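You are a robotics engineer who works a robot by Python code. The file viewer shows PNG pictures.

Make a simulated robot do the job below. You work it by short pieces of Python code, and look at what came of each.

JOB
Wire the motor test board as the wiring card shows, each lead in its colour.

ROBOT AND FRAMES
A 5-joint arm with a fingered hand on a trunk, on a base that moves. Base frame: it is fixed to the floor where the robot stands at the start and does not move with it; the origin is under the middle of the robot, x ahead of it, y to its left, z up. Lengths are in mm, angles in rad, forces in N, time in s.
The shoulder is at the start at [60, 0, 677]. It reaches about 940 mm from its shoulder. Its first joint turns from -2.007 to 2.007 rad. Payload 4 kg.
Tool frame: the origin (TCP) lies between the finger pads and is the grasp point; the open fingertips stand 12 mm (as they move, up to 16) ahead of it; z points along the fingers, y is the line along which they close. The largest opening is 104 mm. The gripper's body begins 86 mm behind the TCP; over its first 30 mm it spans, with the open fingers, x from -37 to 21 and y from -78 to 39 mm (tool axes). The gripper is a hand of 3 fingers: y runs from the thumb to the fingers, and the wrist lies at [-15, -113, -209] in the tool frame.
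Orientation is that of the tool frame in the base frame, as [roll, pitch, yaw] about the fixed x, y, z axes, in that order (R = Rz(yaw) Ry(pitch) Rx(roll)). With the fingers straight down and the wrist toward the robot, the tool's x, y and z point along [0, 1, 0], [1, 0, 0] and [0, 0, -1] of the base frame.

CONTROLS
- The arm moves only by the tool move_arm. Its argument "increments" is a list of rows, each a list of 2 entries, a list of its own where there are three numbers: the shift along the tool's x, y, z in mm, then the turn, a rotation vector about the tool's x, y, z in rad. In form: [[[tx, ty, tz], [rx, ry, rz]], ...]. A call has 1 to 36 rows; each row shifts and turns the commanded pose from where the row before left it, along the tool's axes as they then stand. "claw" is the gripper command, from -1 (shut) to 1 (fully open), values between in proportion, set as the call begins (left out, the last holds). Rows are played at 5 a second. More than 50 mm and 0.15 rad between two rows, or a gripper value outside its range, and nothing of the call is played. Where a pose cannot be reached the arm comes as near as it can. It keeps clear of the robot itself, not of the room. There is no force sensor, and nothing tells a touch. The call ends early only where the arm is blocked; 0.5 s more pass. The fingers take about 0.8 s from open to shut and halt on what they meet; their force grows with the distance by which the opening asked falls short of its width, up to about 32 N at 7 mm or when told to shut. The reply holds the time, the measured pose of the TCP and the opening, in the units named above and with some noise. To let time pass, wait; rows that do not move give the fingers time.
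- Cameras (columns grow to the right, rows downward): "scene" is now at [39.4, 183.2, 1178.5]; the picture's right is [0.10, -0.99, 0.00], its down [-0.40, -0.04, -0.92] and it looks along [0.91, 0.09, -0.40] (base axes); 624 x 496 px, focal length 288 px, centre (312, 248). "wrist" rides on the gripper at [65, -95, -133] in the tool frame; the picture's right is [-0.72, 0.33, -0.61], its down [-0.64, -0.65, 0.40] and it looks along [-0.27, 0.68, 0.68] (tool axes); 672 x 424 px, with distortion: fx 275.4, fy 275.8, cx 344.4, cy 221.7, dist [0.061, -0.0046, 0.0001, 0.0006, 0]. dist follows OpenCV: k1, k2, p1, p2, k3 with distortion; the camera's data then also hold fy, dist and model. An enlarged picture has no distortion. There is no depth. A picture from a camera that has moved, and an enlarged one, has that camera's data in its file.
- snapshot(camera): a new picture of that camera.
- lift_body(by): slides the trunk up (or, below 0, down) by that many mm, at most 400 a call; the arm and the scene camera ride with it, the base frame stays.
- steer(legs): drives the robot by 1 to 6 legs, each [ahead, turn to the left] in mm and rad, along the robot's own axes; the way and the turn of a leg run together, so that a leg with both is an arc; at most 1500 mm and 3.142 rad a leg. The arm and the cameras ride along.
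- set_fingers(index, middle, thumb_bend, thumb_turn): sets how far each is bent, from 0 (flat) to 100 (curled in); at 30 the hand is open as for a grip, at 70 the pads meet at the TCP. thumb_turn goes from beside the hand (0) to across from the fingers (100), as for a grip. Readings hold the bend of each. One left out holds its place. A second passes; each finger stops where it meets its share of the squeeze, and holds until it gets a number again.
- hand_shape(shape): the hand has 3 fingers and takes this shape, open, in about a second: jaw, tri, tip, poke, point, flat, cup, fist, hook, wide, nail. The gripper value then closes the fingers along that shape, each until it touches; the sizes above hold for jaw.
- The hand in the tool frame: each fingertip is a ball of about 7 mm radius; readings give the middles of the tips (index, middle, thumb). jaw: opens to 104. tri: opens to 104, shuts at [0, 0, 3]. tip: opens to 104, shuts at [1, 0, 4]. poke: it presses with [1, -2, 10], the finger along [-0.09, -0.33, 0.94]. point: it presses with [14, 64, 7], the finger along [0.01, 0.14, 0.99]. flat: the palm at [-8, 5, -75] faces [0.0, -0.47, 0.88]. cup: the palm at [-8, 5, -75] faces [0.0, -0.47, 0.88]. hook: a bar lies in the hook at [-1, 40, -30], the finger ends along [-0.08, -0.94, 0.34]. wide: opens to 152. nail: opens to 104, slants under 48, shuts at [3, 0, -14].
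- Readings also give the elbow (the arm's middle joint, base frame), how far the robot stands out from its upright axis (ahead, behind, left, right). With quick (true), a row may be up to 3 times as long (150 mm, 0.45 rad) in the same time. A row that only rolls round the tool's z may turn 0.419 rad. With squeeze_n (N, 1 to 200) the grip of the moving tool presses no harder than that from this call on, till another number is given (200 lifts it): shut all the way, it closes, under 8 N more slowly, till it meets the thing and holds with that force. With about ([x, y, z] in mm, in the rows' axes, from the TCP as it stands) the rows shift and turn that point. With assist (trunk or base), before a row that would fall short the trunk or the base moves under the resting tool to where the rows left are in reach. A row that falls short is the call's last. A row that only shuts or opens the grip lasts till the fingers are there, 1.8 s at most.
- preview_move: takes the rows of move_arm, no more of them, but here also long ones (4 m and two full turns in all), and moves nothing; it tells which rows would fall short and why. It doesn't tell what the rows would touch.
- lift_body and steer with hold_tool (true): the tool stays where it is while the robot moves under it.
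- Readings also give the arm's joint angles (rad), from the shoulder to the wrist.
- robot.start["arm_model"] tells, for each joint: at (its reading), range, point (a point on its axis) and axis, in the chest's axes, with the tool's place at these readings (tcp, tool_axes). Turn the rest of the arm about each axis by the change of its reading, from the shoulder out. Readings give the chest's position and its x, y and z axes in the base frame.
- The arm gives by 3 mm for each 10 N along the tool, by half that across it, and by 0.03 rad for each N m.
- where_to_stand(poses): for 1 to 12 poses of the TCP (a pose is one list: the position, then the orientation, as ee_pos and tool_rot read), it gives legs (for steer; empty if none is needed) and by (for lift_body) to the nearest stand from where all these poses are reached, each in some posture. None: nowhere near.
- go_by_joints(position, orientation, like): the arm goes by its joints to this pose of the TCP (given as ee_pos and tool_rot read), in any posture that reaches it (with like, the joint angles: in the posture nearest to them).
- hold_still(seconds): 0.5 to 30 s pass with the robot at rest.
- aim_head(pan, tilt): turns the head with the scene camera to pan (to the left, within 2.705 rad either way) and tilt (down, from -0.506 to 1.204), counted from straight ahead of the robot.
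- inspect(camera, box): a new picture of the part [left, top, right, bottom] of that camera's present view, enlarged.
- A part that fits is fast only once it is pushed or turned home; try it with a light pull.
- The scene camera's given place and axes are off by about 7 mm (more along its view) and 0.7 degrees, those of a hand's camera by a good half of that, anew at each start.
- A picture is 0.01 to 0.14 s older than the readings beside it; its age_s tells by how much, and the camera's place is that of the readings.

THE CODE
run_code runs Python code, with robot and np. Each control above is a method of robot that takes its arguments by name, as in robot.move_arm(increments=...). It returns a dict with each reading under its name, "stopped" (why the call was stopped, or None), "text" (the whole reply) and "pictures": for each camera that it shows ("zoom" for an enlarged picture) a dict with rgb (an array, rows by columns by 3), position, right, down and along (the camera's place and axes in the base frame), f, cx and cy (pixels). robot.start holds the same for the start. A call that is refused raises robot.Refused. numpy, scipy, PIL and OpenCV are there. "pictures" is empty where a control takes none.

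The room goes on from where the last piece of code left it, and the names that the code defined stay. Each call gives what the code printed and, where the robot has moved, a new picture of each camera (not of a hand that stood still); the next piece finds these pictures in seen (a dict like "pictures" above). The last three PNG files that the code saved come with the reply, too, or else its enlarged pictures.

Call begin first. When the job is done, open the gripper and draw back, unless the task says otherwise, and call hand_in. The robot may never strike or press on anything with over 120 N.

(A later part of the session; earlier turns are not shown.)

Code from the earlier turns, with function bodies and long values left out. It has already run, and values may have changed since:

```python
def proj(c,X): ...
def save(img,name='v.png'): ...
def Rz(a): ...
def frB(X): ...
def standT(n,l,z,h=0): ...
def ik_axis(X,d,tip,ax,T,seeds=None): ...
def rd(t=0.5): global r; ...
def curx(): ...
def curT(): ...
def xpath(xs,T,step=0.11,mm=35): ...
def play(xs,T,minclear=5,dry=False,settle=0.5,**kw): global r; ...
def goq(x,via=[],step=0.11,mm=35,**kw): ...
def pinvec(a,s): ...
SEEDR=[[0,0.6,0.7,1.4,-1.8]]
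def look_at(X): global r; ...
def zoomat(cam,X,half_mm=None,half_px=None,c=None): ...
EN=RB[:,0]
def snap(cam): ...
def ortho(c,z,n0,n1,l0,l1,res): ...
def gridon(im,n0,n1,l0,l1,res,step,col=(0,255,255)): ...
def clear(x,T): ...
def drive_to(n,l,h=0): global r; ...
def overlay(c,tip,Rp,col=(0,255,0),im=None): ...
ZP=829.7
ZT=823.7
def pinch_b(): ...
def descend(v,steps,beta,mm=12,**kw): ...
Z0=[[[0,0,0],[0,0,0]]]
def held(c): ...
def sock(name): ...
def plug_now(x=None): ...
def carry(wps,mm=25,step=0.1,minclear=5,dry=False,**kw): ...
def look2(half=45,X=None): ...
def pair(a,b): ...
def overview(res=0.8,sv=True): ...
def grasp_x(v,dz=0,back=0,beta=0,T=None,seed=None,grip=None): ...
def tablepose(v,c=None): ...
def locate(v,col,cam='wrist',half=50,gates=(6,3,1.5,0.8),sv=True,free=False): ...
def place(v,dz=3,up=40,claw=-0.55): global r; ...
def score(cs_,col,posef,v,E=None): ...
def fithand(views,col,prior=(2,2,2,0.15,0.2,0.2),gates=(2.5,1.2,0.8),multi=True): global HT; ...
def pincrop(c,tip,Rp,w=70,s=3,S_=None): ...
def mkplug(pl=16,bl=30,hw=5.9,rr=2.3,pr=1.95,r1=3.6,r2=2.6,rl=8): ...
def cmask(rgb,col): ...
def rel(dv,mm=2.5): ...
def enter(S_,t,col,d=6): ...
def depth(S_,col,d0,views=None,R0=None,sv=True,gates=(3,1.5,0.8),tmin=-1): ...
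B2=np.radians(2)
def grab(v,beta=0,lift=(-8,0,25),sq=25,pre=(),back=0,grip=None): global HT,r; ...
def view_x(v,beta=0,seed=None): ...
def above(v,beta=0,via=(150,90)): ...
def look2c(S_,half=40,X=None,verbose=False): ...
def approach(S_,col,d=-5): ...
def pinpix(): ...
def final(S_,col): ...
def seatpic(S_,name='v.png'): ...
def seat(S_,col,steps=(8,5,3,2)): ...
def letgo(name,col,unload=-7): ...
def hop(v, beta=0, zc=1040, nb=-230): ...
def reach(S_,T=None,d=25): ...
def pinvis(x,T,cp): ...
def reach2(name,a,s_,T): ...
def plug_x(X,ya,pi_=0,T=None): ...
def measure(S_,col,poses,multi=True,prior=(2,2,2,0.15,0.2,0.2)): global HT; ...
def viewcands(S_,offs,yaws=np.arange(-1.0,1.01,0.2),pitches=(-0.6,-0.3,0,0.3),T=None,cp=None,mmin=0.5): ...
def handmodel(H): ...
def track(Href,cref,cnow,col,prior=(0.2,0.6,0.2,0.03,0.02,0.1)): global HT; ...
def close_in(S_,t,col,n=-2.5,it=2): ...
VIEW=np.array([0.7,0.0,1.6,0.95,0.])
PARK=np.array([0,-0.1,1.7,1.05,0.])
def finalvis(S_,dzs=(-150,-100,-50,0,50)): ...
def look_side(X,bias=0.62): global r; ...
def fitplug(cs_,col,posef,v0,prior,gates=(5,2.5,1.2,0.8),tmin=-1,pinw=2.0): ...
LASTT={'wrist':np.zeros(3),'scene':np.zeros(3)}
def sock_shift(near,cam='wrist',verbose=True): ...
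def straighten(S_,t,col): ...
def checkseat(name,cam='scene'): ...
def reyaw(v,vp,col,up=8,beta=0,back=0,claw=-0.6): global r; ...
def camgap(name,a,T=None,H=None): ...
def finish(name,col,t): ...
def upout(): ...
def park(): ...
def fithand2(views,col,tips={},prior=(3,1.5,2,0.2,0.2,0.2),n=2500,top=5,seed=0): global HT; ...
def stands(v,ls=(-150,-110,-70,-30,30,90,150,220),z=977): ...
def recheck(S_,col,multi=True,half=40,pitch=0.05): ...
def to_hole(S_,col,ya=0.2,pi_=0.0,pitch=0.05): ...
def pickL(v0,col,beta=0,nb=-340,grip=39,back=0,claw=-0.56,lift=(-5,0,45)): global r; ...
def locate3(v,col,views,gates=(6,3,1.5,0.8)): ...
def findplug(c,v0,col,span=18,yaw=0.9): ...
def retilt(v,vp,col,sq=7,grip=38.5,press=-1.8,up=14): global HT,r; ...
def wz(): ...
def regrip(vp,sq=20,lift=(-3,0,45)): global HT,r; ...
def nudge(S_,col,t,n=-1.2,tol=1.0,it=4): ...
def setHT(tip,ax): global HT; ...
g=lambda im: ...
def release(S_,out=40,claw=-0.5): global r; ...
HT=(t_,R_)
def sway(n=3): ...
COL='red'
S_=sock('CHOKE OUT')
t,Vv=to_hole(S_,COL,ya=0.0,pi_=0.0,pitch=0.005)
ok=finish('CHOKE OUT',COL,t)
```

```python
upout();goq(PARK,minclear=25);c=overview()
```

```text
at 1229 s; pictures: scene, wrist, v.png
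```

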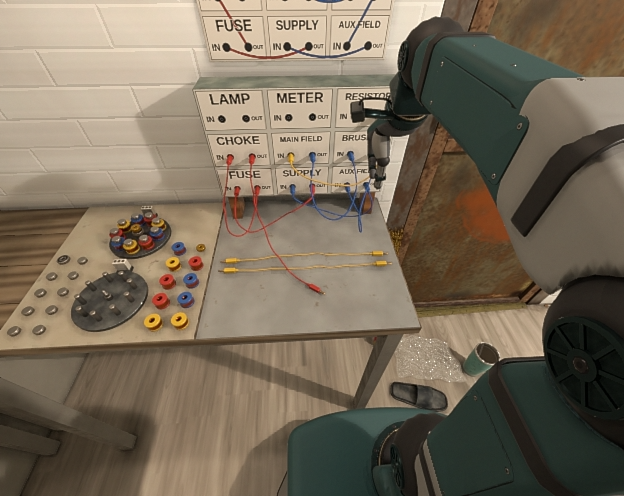

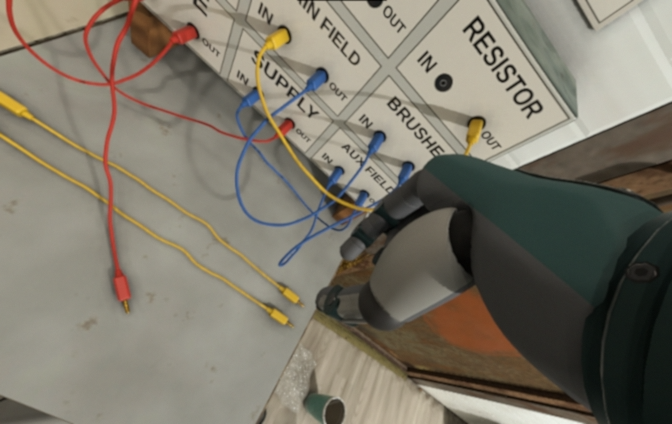

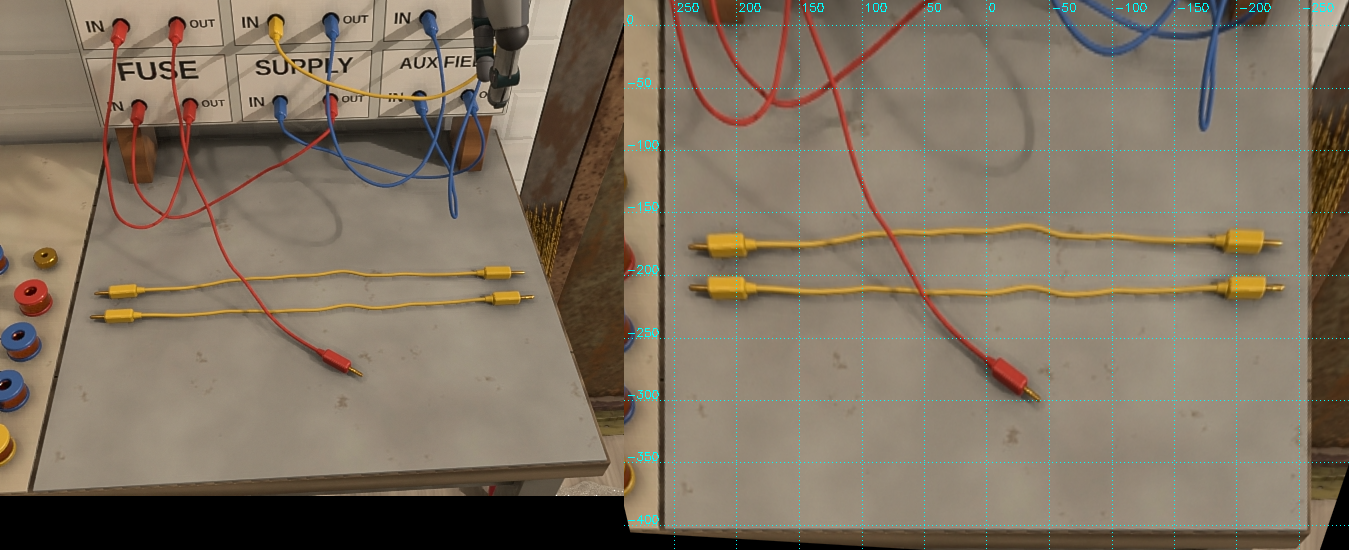

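```python
c=zoomat('scene',frB([-281,-18,ZP]),half_mm=55)
vF=findplug(c,[-281,-18,-2.23,ZP],COL,span=8,yaw=0.3)
stands(vF,ls=(220,280,330,380));stands(np.array([-248,-35,-1.85,ZP]),ls=(220,280,330,380))
for l_ in (250,330):
  for a in (10,20,30):
    for z in (1075,1175):
        T=standT(-728,l_,z);ax=pinvec(a,-1);x,e=ik_axis(frB(sock('LAMP IN')+[18,0,0]),EN,ax*39+[0,0,4],ax,T,SEEDR);print(l_,a,z,x.round(2),round(e,1),clear(x,T))
r=robot.aim_head(pan=1.35,tilt=0.6);rd();c=snap('scene')
a=(-1300,100,-200,1500,2.5)
save(pair(gridon(ortho(c,ZT,*a),*a,200),gridon(ortho(c,0,*a),*a,200)),'a.png')
```

```text
found [-281.035  -17.855   -2.221  829.7  ] [441] 0.16 tilt [ 40.8 -36.   -1. ]
[(220, 0.0, -3.2, -1.0), (280, 0.0, 0.9, -1.0), (330, 0.0, 3.9, -1.0), (380, 0.0, 6.6, -1.0)]
[(220, 0.0, 11.5, -1.0), (280, 0.0, 15.8, -1.0), (330, 0.0, 19.4, -1.0), (380, 0.0, 22.8, -1.0)]
250 10 1075 [ 0.03  0.96  0.3   1.75 -1.71] 0.0 (6.7, 'board', 4)
250 10 1175 [ 0.03  0.8   0.88  1.32 -1.71] 0.0 (6.7, 'board', 4)
250 20 1075 [ 0.03  0.66  0.86  1.35 -1.82] 0.0 (11.5, 'board', 4)
250 20 1175 [ 0.03  0.65  1.15  1.06 -1.82] 0.0 (11.5, 'board', 4)
250 30 1075 [ 0.03  0.51  1.14  1.09 -1.94] 0.0 (14.0, 'board', 0)
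250 30 1175 [ 0.03  0.54  1.37  0.82 -1.94] 0.0 (14.0, 'board', 0)
330 10 1075 [ 0.15  1.01  0.21  1.77 -1.83] 3.4 (8.7, 'board', 4)
330 10 1175 [ 0.15  0.83  0.83  1.34 -1.83] 0.0 (6.7, 'board', 4)
330 20 1075 [ 0.15  0.69  0.81  1.36 -1.95] 0.0 (11.5, 'board', 4)
330 20 1175 [ 0.15  0.67  1.12  1.07 -1.95] 0.0 (11.5, 'board', 4)
330 30 1075 [ 0.15  0.53  1.11  1.09 -2.07] 0.0 (14.0, 'board', 0)
330 30 1175 [ 0.15  0.56  1.34  0.82 -2.07] 0.0 (14.0, 'board', 0)
at 1231 s; pictures: scene, wrist, v.png, a.png
```

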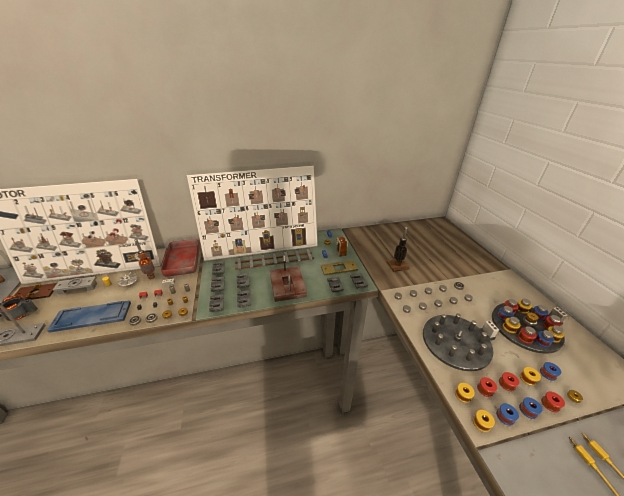

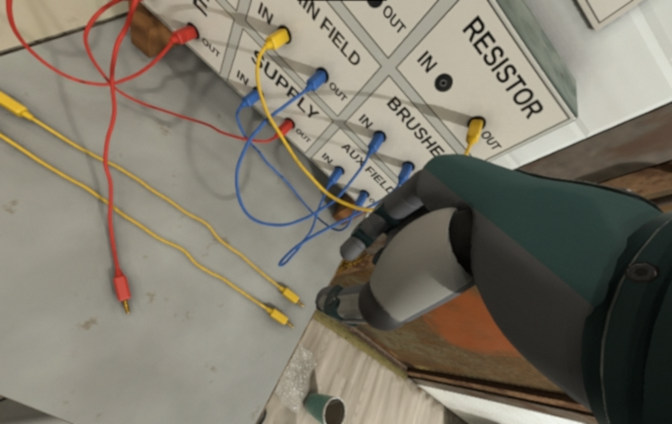

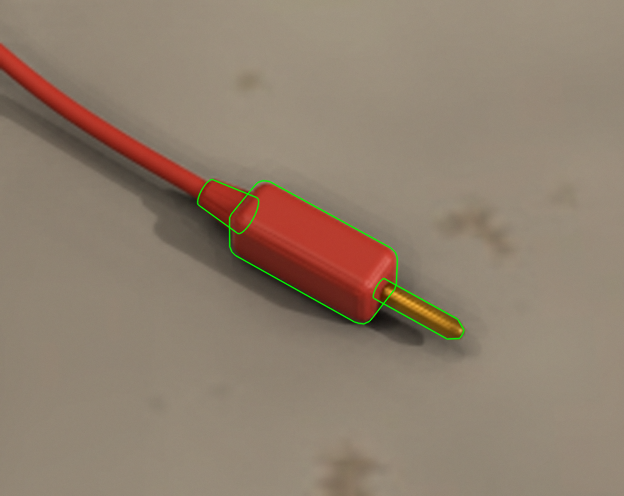

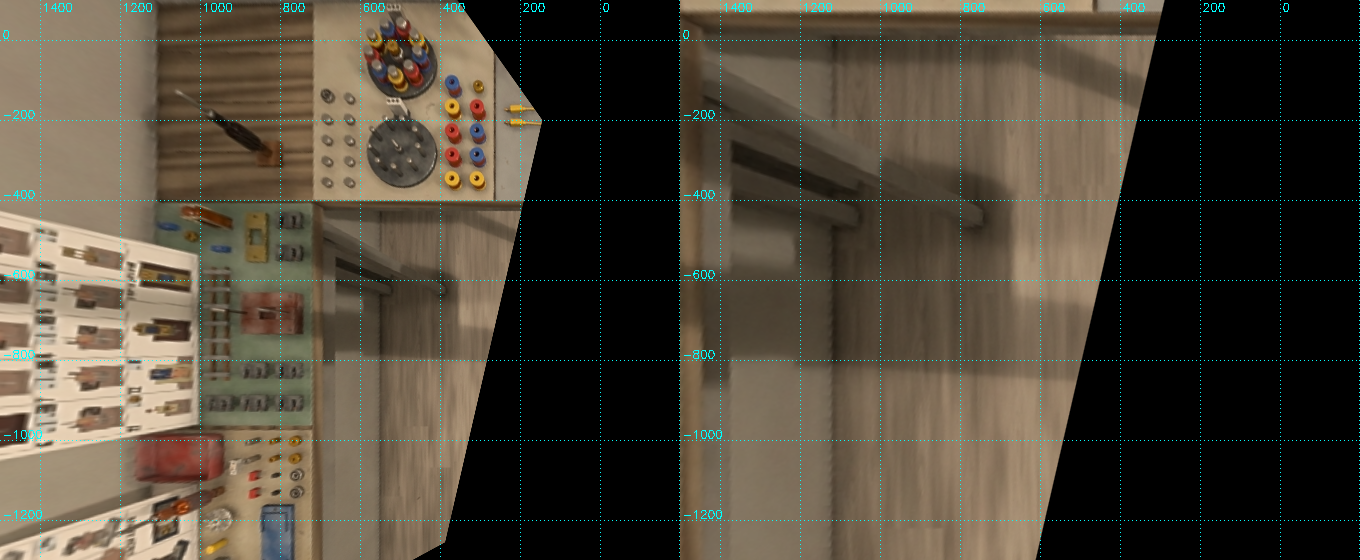

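```python
drive_to(-728,320)
look_at(frB([-260,0,850]));rd()
print(r['stands out'])
try:
    vF,c=locate(vF,COL,'scene',gates=(8,4,2,0.8))
except Exception as e: print(e)
print(grasp_x(vF))
```

```text
base [-722.781  317.624   -0.012] z 977.5
[553.0, 286.0, 326.0, 326.0]
plug scene [-281.035  -17.855   -2.221  829.7  ] [0] 9
(array([ 0.717,  0.297,  2.136,  0.061, -0.099]), np.float64(0.0037860149865589906), 3.426559805215661, -1)
at 1246 s; pictures: scene, wrist, v.png
```

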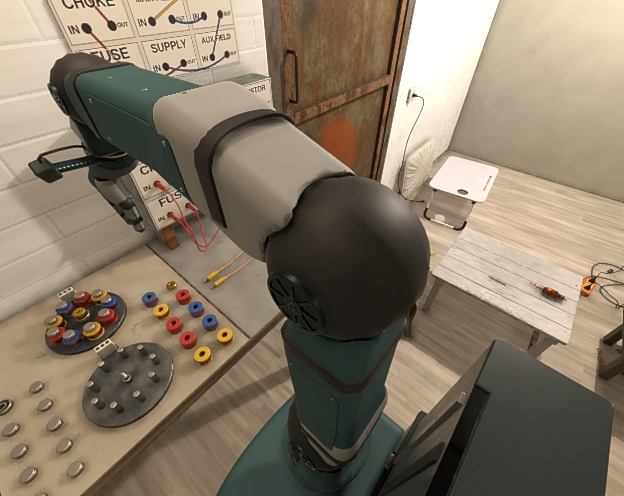

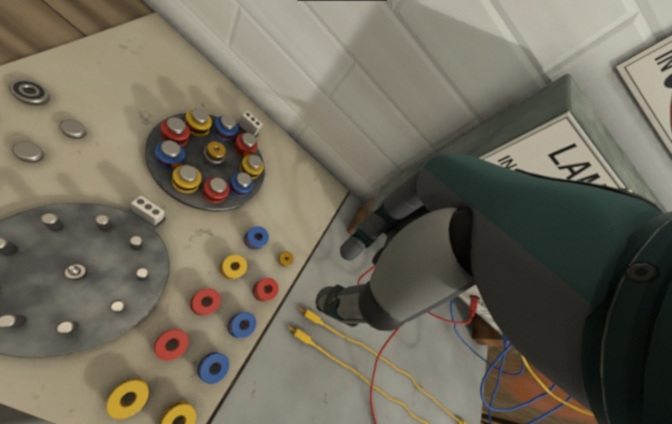

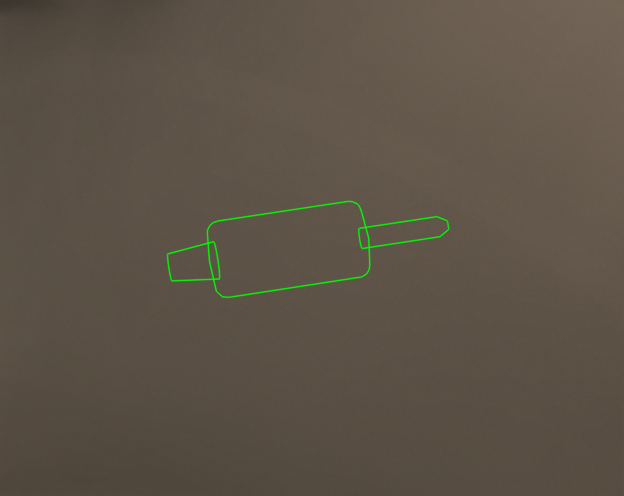

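```python
r=robot.move_arm(increments=Z0,claw=-0.5)
hop(vF,0,nb=-340);v1,c=locate(vF,COL,sv=False);im=overlay(c,*tablepose(v1))
look_side(frB([-270,-20,830]),0.3);v2,c2=locate(vF,COL,'scene',sv=False);save(pair(im,overlay(c2,*tablepose(v2))))
```

```text
grasp [ 0.72  0.3   2.14  0.06 -0.1 ] e 0.0 tilt 3.4 side -1 (16.8, 'table', 1)
plug wrist [-281.258  -18.988   -2.223  829.7  ] [460] 0.25
plug scene [-281.085  -18.766   -2.224  829.7  ] [256] 0.23
at 1254 s; pictures: scene, wrist, v.png
```

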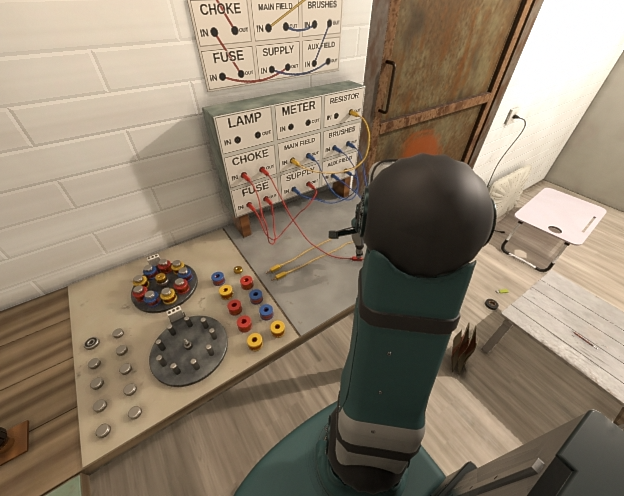

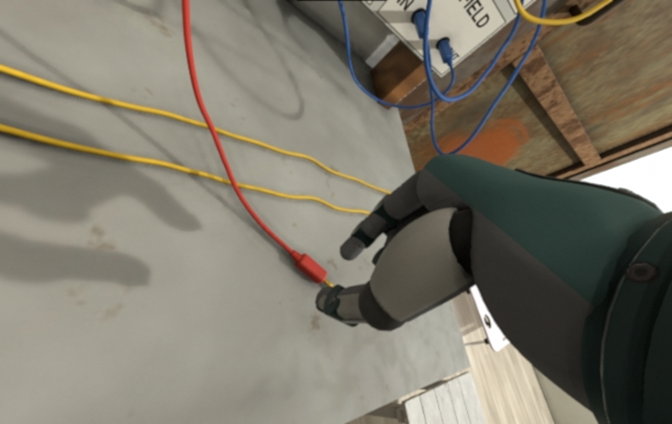

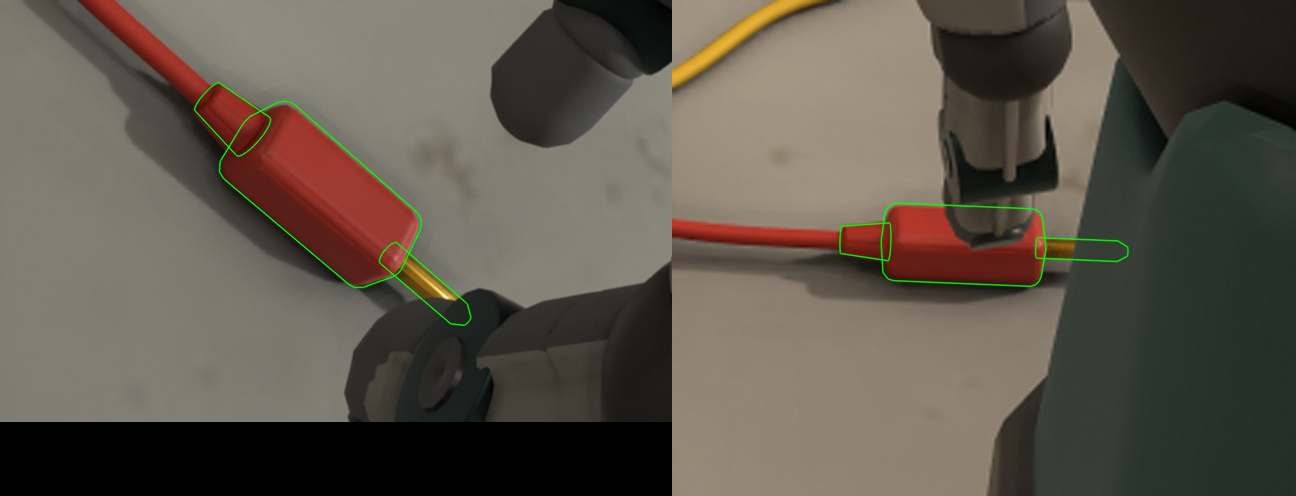

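```python
def slide(v,vp,sq=7,grip=33):
    global r
    grab(v,0,lift=None,sq=sq,grip=grip)
    T=curT();xs=[curx()]
    for s,dz in ((0,3),(0.2,4),(0.4,4),(0.6,4),(0.8,4),(1,3),(1,0)):
        xs.append(grasp_x(v+(vp-v)*s,dz,0,0,seed=xs[-1],grip=grip)[0])
    play(xpath(xs,T,0.06,8),T,minclear=3);print(r['width'],r['fingertips'],pinch_b().round(1))
    r=robot.move_arm(increments=Z0,claw=-0.5);rd()
vp=np.array([-248,-42,-1.5,ZP]);print(grasp_x(vp),clear(grasp_x(vp)[0],curT()))
slide((v1+v2)/2,vp)
descend(vp,[(25,0),(45,15)],0)
c=zoomat('wrist',frB([vp[0],vp[1],ZP]),half_mm=55)
v=findplug(c,vp,COL,span=10,yaw=0.7)
```

```text
(array([ 0.65 ,  0.355,  2.238, -0.394, -0.993]), np.float64(0.0037859641662087336), 42.6694996355324, -1) (12.4, 'table', 1)
pinch [-281.   -16.8  836.2] err [-1.1  0.5 -0.9] ee err [-1.8  0.5  0.3]
pinch [-280.   -17.7  833.9] err [-0.  -0.4  0.8] ee err [ 0.  -1.1  0.5]
shut 9.1 [1.0, 11.3, 4.2] [0.2, -11.0, 3.4] [-279.9  -17.8  833.9]
9.5 [[1.1, 8.3, 2.6], [-7.6, -1.9, -58.8], [-0.1, -10.6, 2.5]] [-248.2  -40.   833.2]
pinch [-263.7  -35.9  878.4] err [-0.2  0.1  0.3] ee err [-0.7  0.2  1.3]
found [-245.549  -41.921   -1.934  829.7  ] [395] 0.22 tilt [ 0.  15.1 -1. ]
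at 1268 s; pictures: scene, wrist, v.png
```

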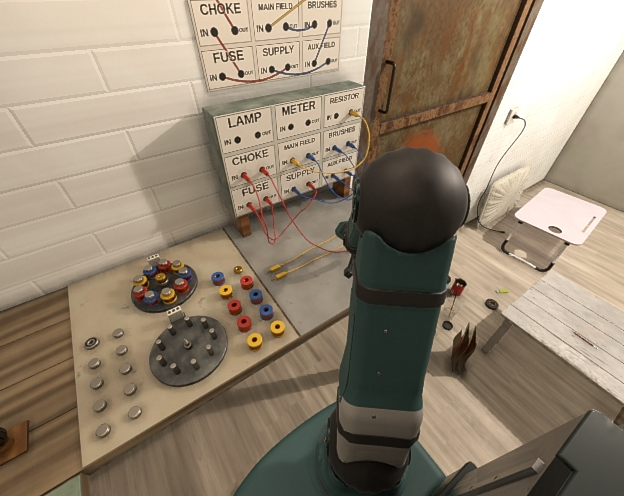

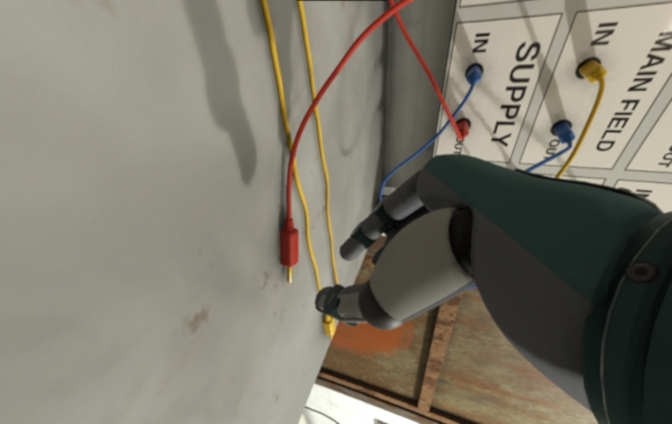

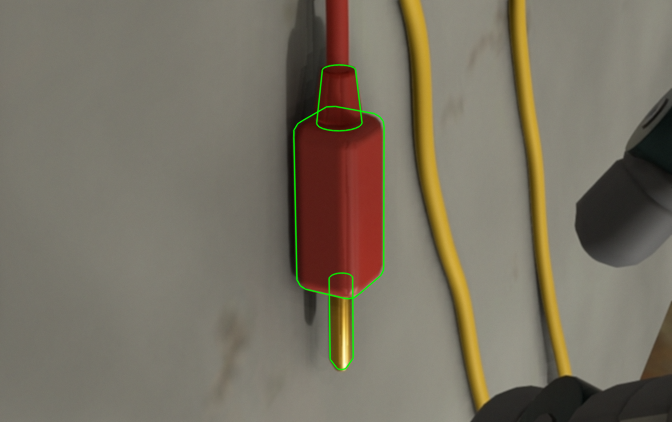

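```python
u=np.array([np.cos(v[2]),np.sin(v[2])]);G=v[:2]-7*u;ya=v[2]+0.2
vh=np.r_[G+7*np.array([np.cos(ya),np.sin(ya)]),ya,ZP]
print(grasp_x(vh,0,3,B2,grip=38))
r=robot.move_arm(increments=Z0,claw=-0.54)
grab(vh,B2,lift=(-3,0,45),sq=25,back=3,grip=38,pre=[(35,8)])
sway(2)
Vv=look2(45);save(pair(*[overlay(c,*held(c)) for c in Vv]))
```

```text
(array([ 0.669,  0.355,  2.124, -0.142, -0.667]), np.float64(0.003781352826272515), 26.50566340027538, -1)
pinch [-246.3  -34.9  837.1] err [-0.3  0.  -0. ] ee err [-1.  -0.2  1. ]
pinch [-245.7  -34.4  833.9] err [0.3 0.4 0.8] ee err [0.6 0.7 0.8]
shut 4.6 [1.6, 8.7, 3.8] [-3.0, -11.0, 2.5] [-245.7  -34.4  833.5]
lifted 4.6 axis [-0.896 -0.     0.445]
thumb x [5.0, 1.5] 4.2
at 1279 s; pictures: scene, wrist, v.png
```

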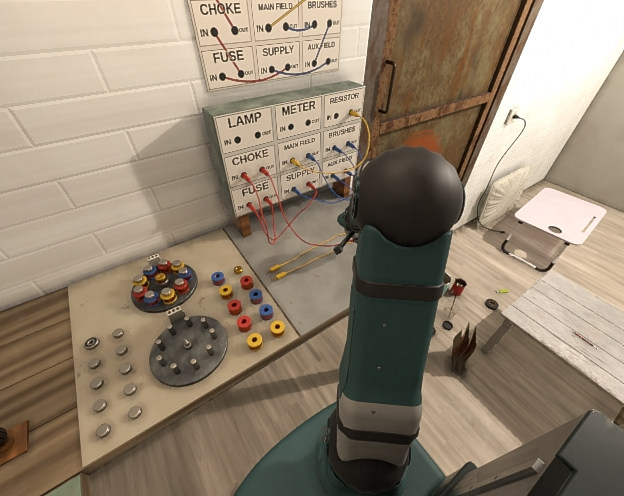

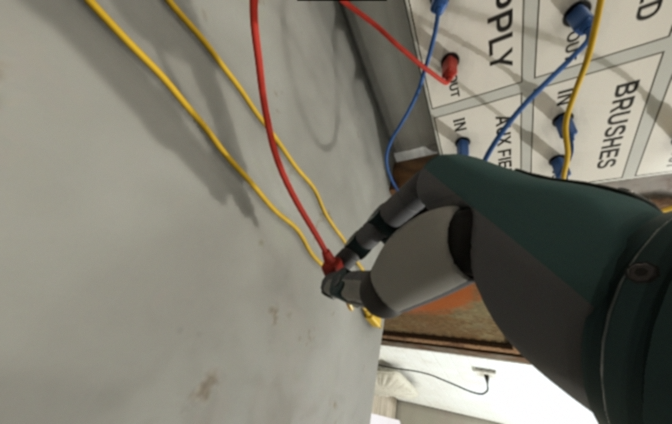

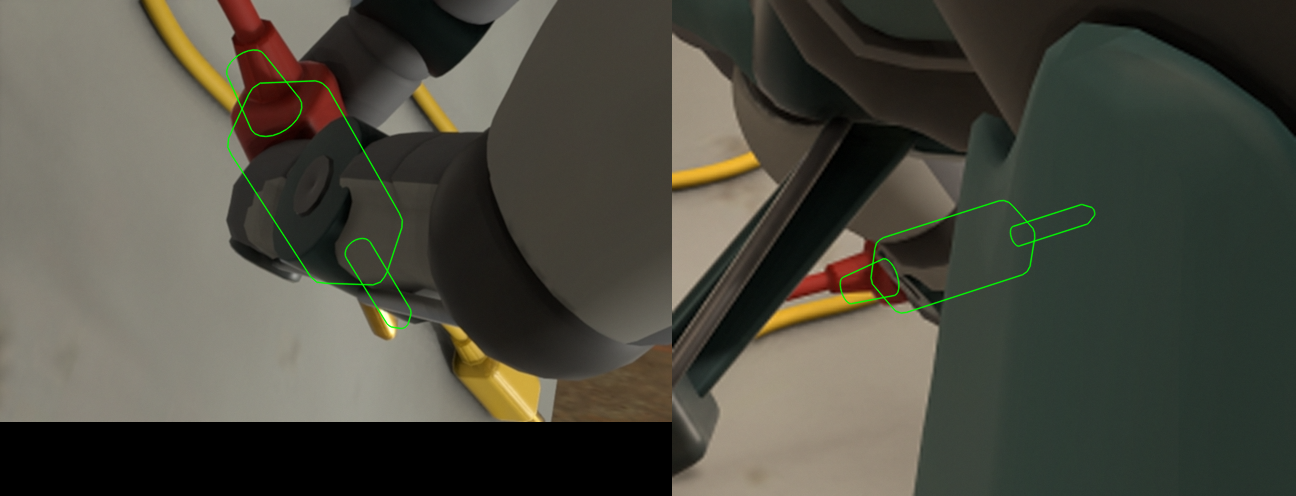

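```python
r=robot.set_fingers(thumb_turn=100);sway(2);print(r['fingertips'],r['bend'])
S_=sock('LAMP IN');print(plug_now())
carry([([-250,-60,970],-1.45),([-220,30,1090],-0.9)],mm=25)
r=robot.lift_body(by=110,hold_tool=True);rd();print(r['stopped'],r['chest position'],curx(),plug_now())
carry([([-140,130,1165],-0.4),(S_+[-55,0,10],-0.15)],mm=25)
look_side(frB(S_+[-60,0,0]),0.4);sway(2)
Vv=look2c(S_,45);save(pair(*[overlay(c,*held(c)) for c in Vv]))
```

```text
thumb x [1.3, 1.3] 5.1
[[0.5, 9.9, 3.8], [-9.3, -2.5, -58.9], [1.3, -11.0, 2.7]] [67.0, 100.0, 67.0, 100.0]
(array([-256.12 ,  -72.284,  874.503]), -1.737370768657594, 0.0017726900575638727)
None [82.1, 347.8, 1088.1] [ 0.461  0.112  1.852  0.777 -1.403] (array([-220.99 ,   31.337, 1089.553]), -0.8991854547415762, 0.0004997870699111987)
thumb x [1.3, 1.3] 5.0
  tw [ 0.   0.3 -0.5] ts [0.  0.3 0. ]
at 1293 s; pictures: scene, wrist, v.png
```

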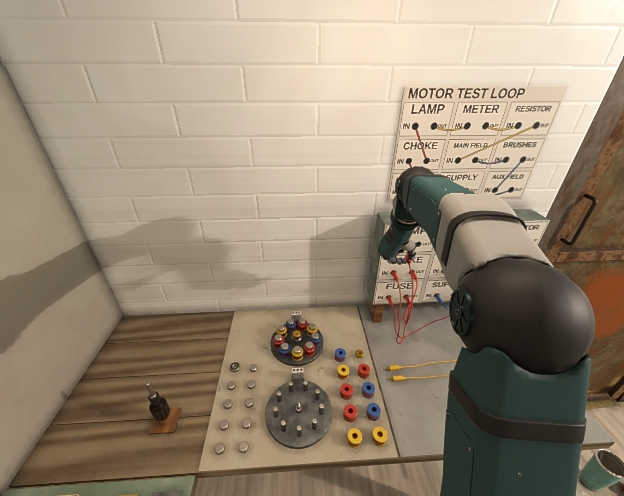

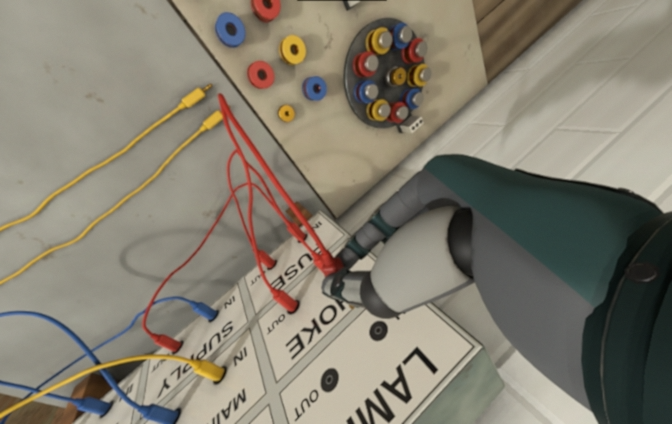

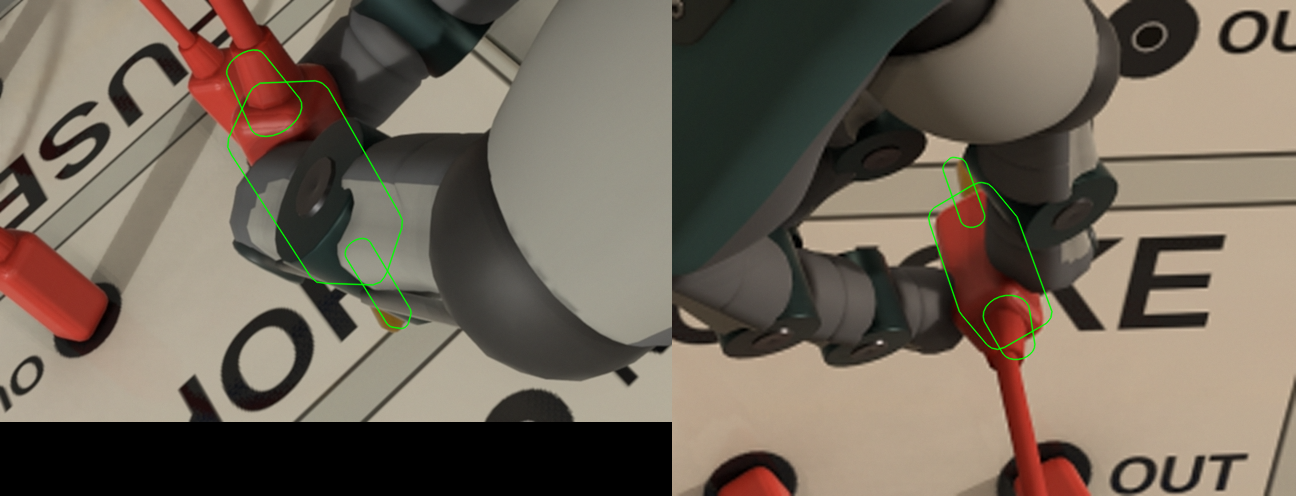

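```python
t=LASTT['wrist'].copy()
carry([(S_+t+[-20,0,2],-0.05,-0.03)],mm=10,minclear=2)
Vv=look2c(S_,40);fithand2(Vv,COL,prior=(2,1.5,2,0.15,0.12,0.12),n=1500,top=4)
t=Vv[0]['tw'];print('tip-sock',(plug_now()[0]-S_-t).round(1),np.round(plug_now()[1:],3),reach(S_))
save(np.hstack([pincrop(c,*held(c),w=190,s=2,S_=S_) for c in Vv]))
```

```text
tw [-0.1 -0.  -0.5] ts [0.  0.2 0. ]
fit2 25.4 [-2.027  0.609  1.24   0.011 -0.032 -0.111] [187, 198] 0.2 tip [-31.5  -4.5  20.8] axis [-0.905 -0.109  0.41 ] tilt 24.2 grip 36.4
tip-sock [-21.5  -0.3   6.2] [-0.11  0.07] (array([ 0.12,  0.68,  0.86,  1.34, -2.06]), np.float64(0.01), (9.0, 'board', 7))
at 1295 s; pictures: scene, wrist, v.png
```

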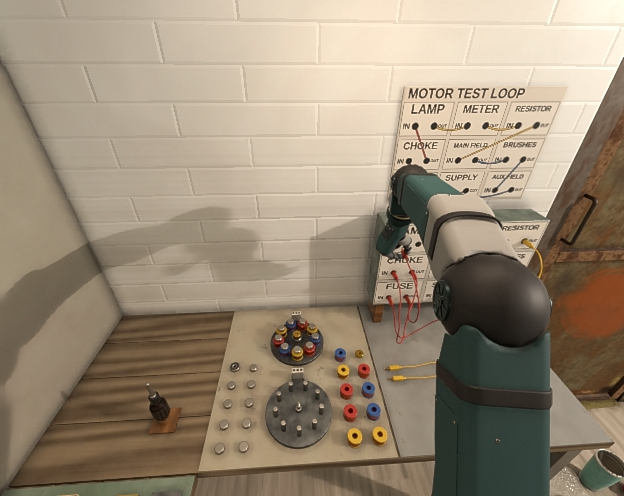

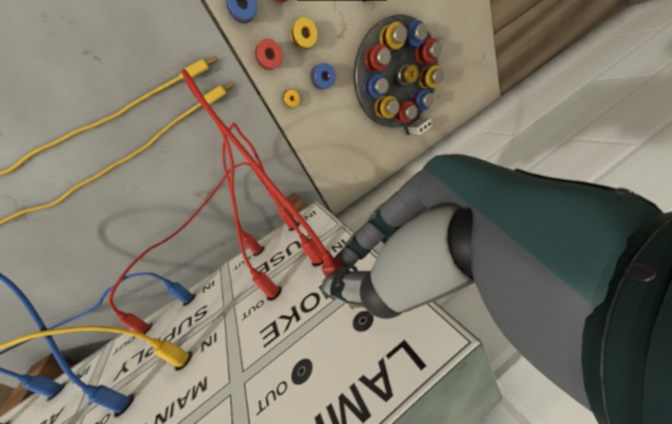

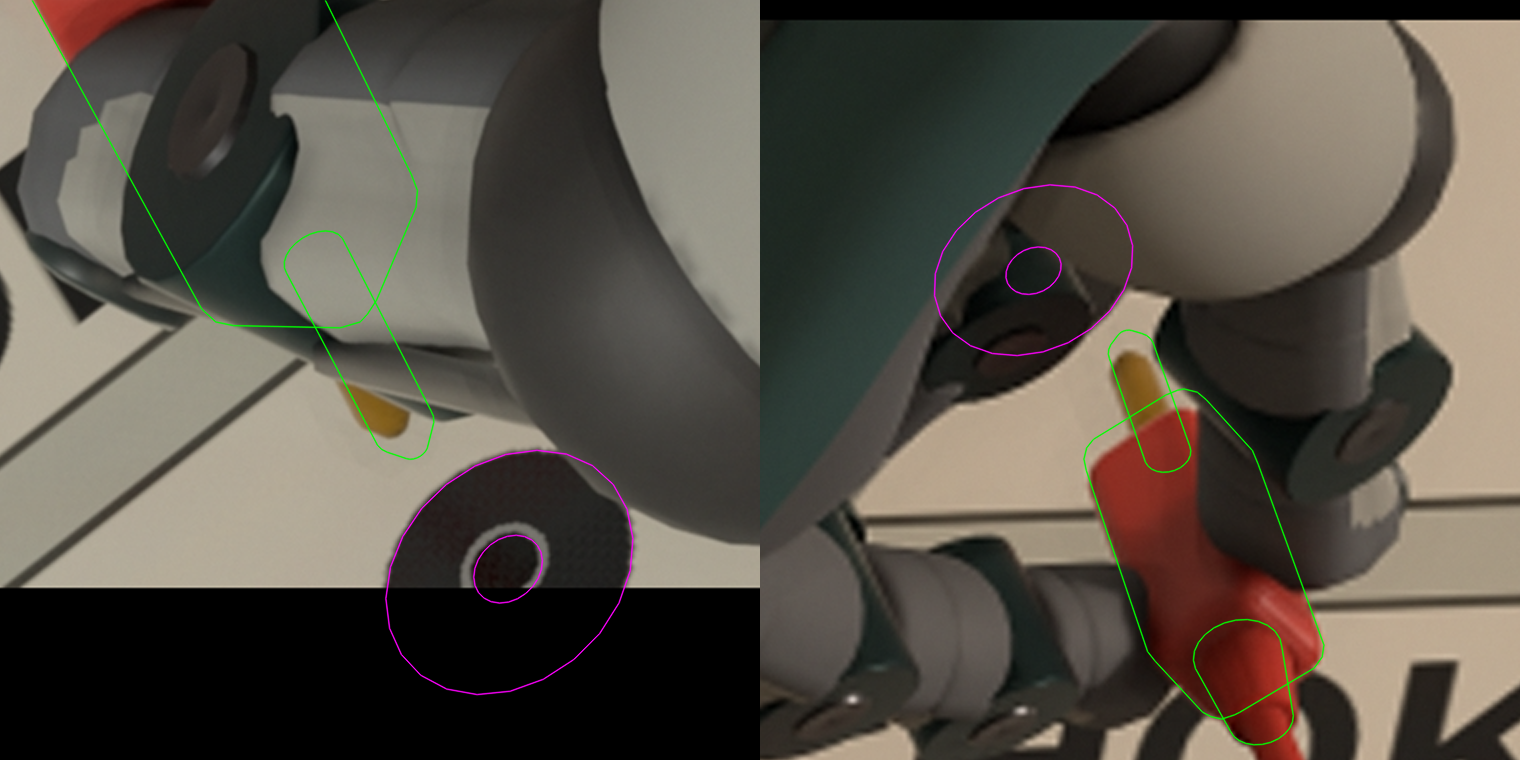

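```python
def crop2px(c,XY,w=190,s=2):
    tip,Rp=held(c);u=proj(c,tip-6*Rp[:,0])[0];return np.array([int(u[0]-w),int(u[1]-w)])+np.array(XY,float)/s
tips={0:crop2px(Vv[0],(393,428)),1:crop2px(Vv[1],(367,360))}
fithand2(Vv,COL,tips=tips,prior=(2,1.5,2,0.15,0.1,0.1),top=5)
print('tip-sock',(plug_now()[0]-S_-t).round(1),np.round(plug_now()[1:],3))
save(np.hstack([pincrop(c,*held(c),w=250,s=1.5 and 1,S_=S_) for c in Vv]),'a.png')
save(np.hstack([pincrop(c,*held(c),w=190,s=2,S_=S_) for c in Vv]))
```

```text
fit2 23.6 [-1.641 -0.454  0.44  -0.094  0.034  0.028] [186, 247] 0.22 tip [-29.7  -3.8  20.9] axis [-0.892 -0.084  0.444] tilt 26.3 grip 34.9
tip-sock [-23.1  -0.4   5. ] [-0.114  0.027]
at 1295 s; pictures: a.png, v.png
```

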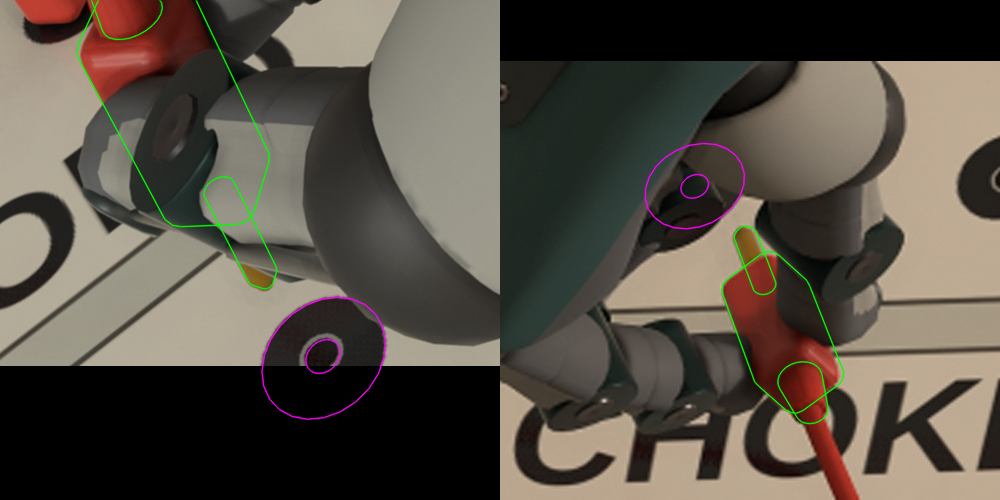

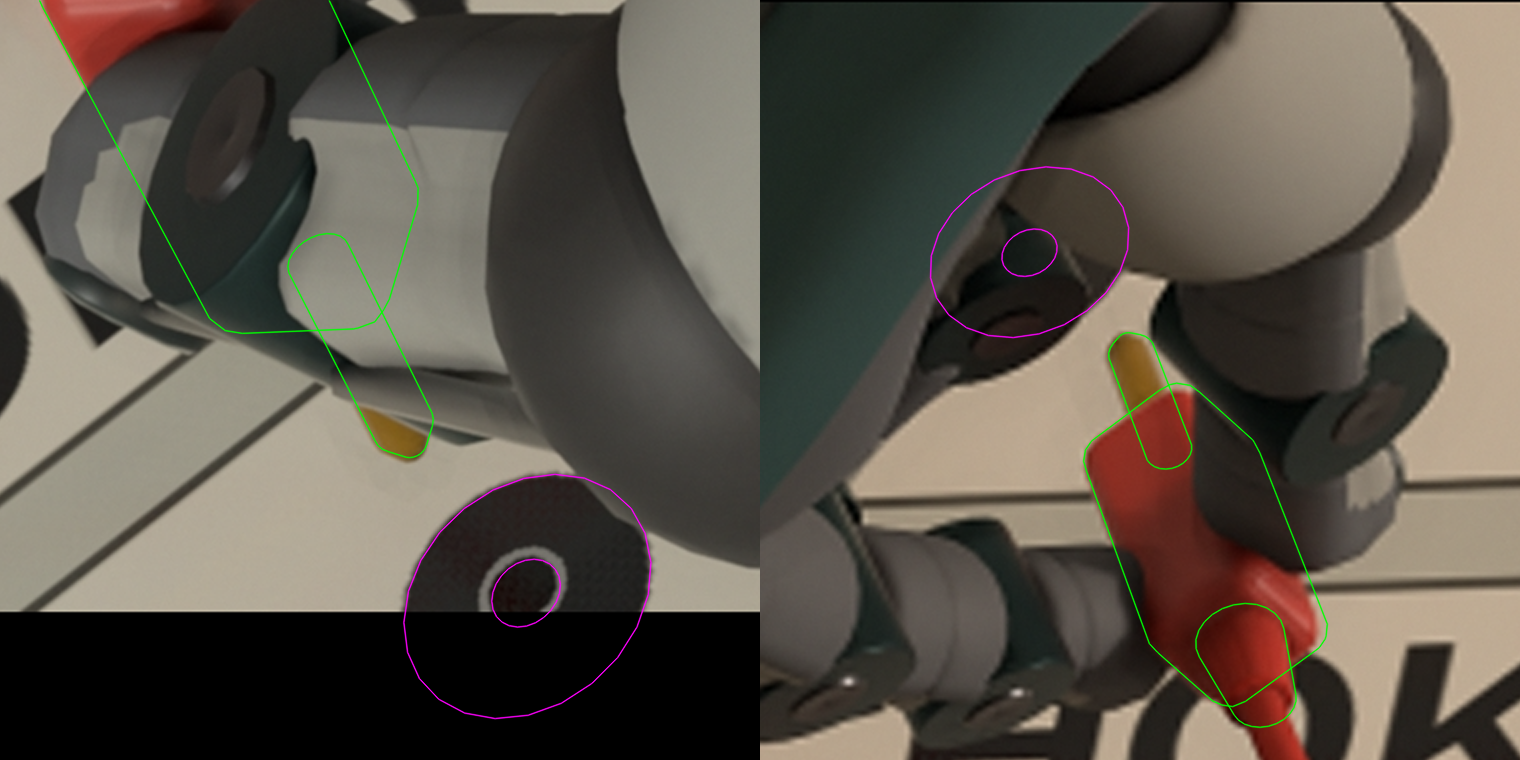

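```python
off=plug_now()[0]-S_-t;rel(np.array([-7,0,0])-off,mm=4)
off=plug_now()[0]-S_-t;rel(np.array([-2.8,0,0])-off,mm=1.5)
t,Vv=recheck(S_,COL,multi=False,pitch=0.01)
save(np.hstack([pincrop(c,*held(c),w=190,s=2,S_=S_) for c in Vv]))
```

```text
scene [] shift [0.02 0.2  0.  ]
  tw [-0.1 -0.1 -0.4] ts [0.  0.2 0. ]
fit [ 0.043 -0.274  0.023 -0.076 -0.001  0.007] [234, 235] 0.21 tip [-29.8  -3.8  20.9] axis [-0.893 -0.077  0.444] tilt 26.3 cam front -138.4
tip-sock [-3.2 -0.9 -0.4] [-0.109  0.022]
at 1299 s; pictures: scene, wrist, v.png
```

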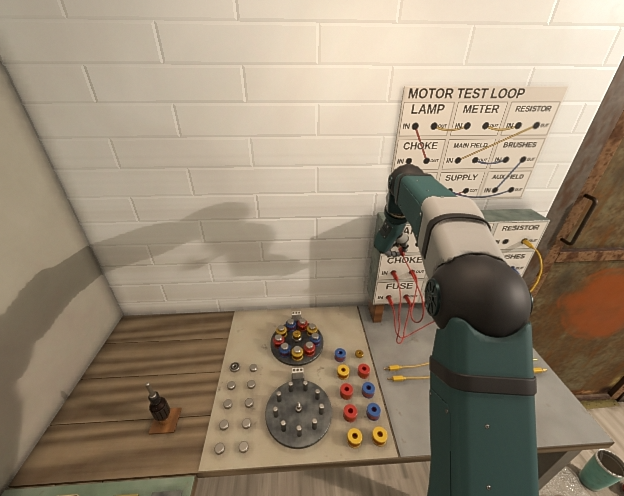

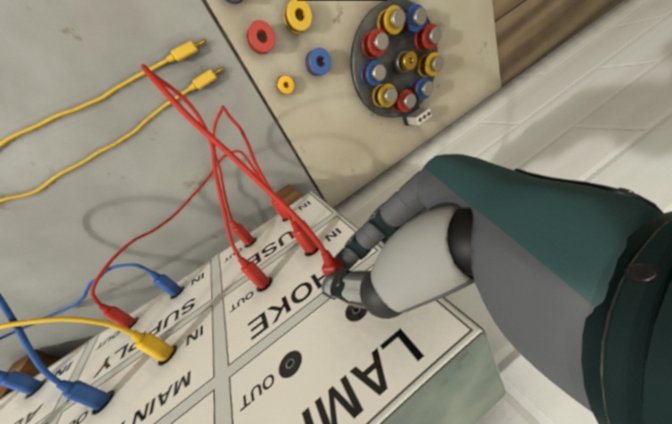

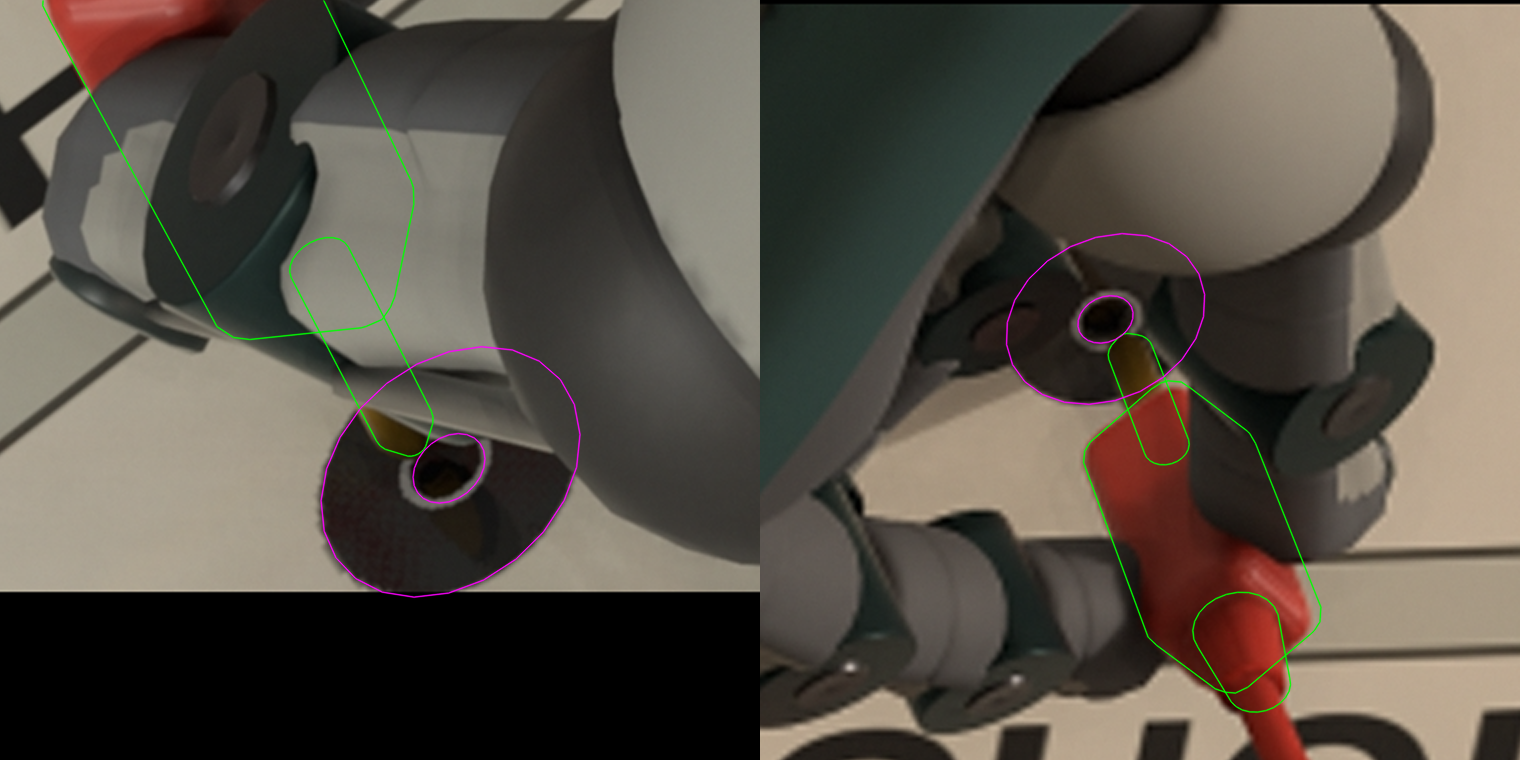

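```python
off=plug_now()[0]-S_-t;rel(np.array([-2.0,0,0])-off,mm=1.0);print((plug_now()[0]-S_-t).round(1))
ok=finish('LAMP IN',COL,t);print(ok)
```

```text
[-1.8  0.4  0.4]
entered [ 6.1  0.6 -0.2] [0.002 0.   ] 5.0
depth [ 6.31 -0.59  0.4   0.02 -0.03 -0.02] [178, 214] 0.23
push 8 -> [10.4 -0.3  0.4] 0.002 -0.003 5.0 [0.4, 8.6, 3.9] [1.3, -11.0, 2.7]
push 5 -> [15.9  0.3  1. ] 0.002 -0.004 5.0 [0.4, 8.6, 3.9] [2.2, -11.0, 3.0]
push 3 -> [16.9  0.7  1. ] 0.002 -0.005 5.0 [0.4, 8.6, 3.9] [3.2, -11.0, 3.0]
push 2.3 -> [19.1  0.7  1.8] 0.003 -0.006 5.0 [0.4, 8.6, 3.9] [3.9, -10.9, 3.1]
depth [16.94  0.02 -0.09  0.1  -0.01 -0.01] [175, 103] 0.18
push -7 -> [17.7 -0.   1.7] 0.002 0.0 5.1 [0.4, 8.6, 3.9] [3.1, -11.2, 3.4]
open 36.9 [[5.3, 25.4, 3.5], [-9.3, -2.5, -58.9], [-0.2, -25.7, 2.0]] fingers
scene [] shift [0.02 0.2  0.  ]
  tw [ 1.  -0.   0.7] ts [0.  0.2 0. ]
depth [15.89  0.34  0.32  0.21  0.01  0.02] [235, 132] 0.17
True
at 1314 s; pictures: scene, wrist, v.png, a.png
```

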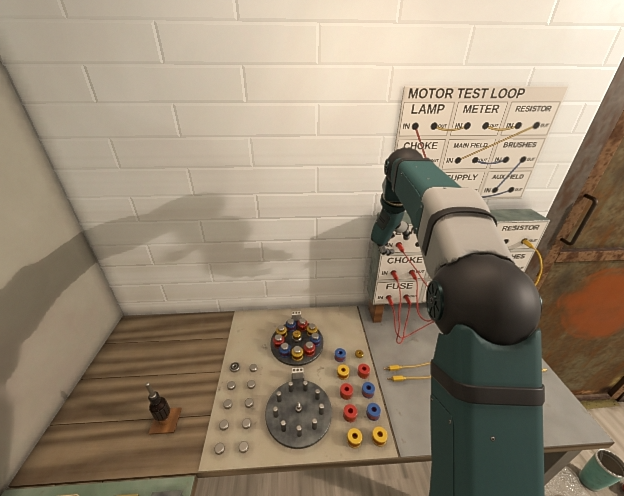

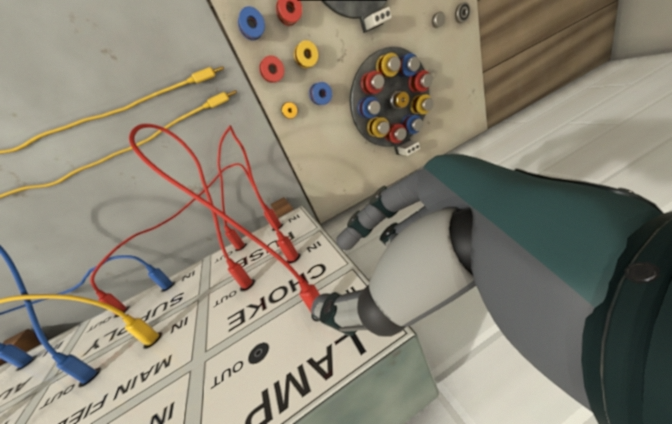

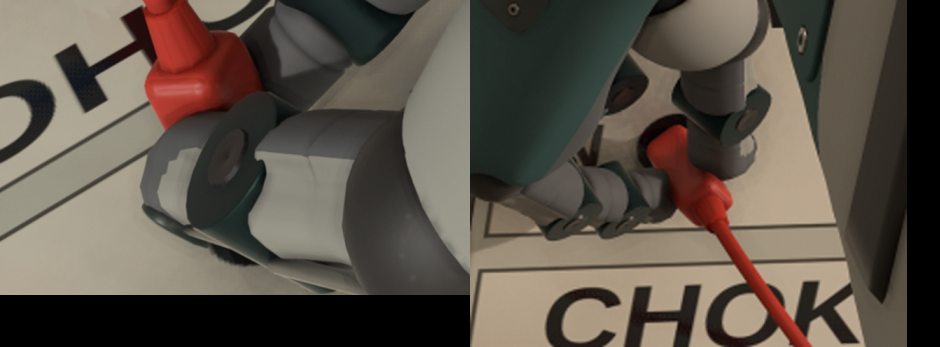

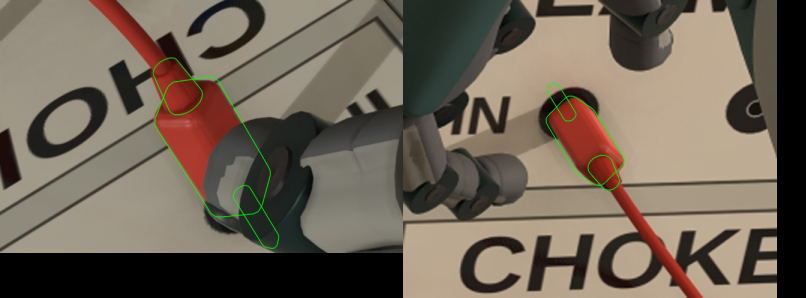

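```python
upout();goq(PARK,minclear=25);r=robot.hand_shape(shape='tip');r=robot.move_arm(increments=Z0,claw=-0.56)
r=robot.lift_body(by=-110);rd();print(r['chest position'])
drive_to(-728,150)
goq(VIEW);c=overview();CS1=c;CW1=snap('wrist')
stands(np.array([-209.5,-207,-np.pi/2,ZP]),ls=(90,150,190));stands(np.array([-173.5,-207,-np.pi/2,ZP]),ls=(90,150,190))
```

```text
[82.4, 347.6, 978.3]
base [-728.342  150.391    0.003] z 979.5
[(90, 0.0, 26.9, -1.0), (150, 0.0, 32.8, -1.0), (190, 0.0, 36.9, -1.0)]
[(90, 0.0, 25.0, -1.0), (150, 0.0, 30.4, -1.0), (190, 0.0, 34.1, -1.0)]
at 1341 s; pictures: scene, wrist, v.png
```

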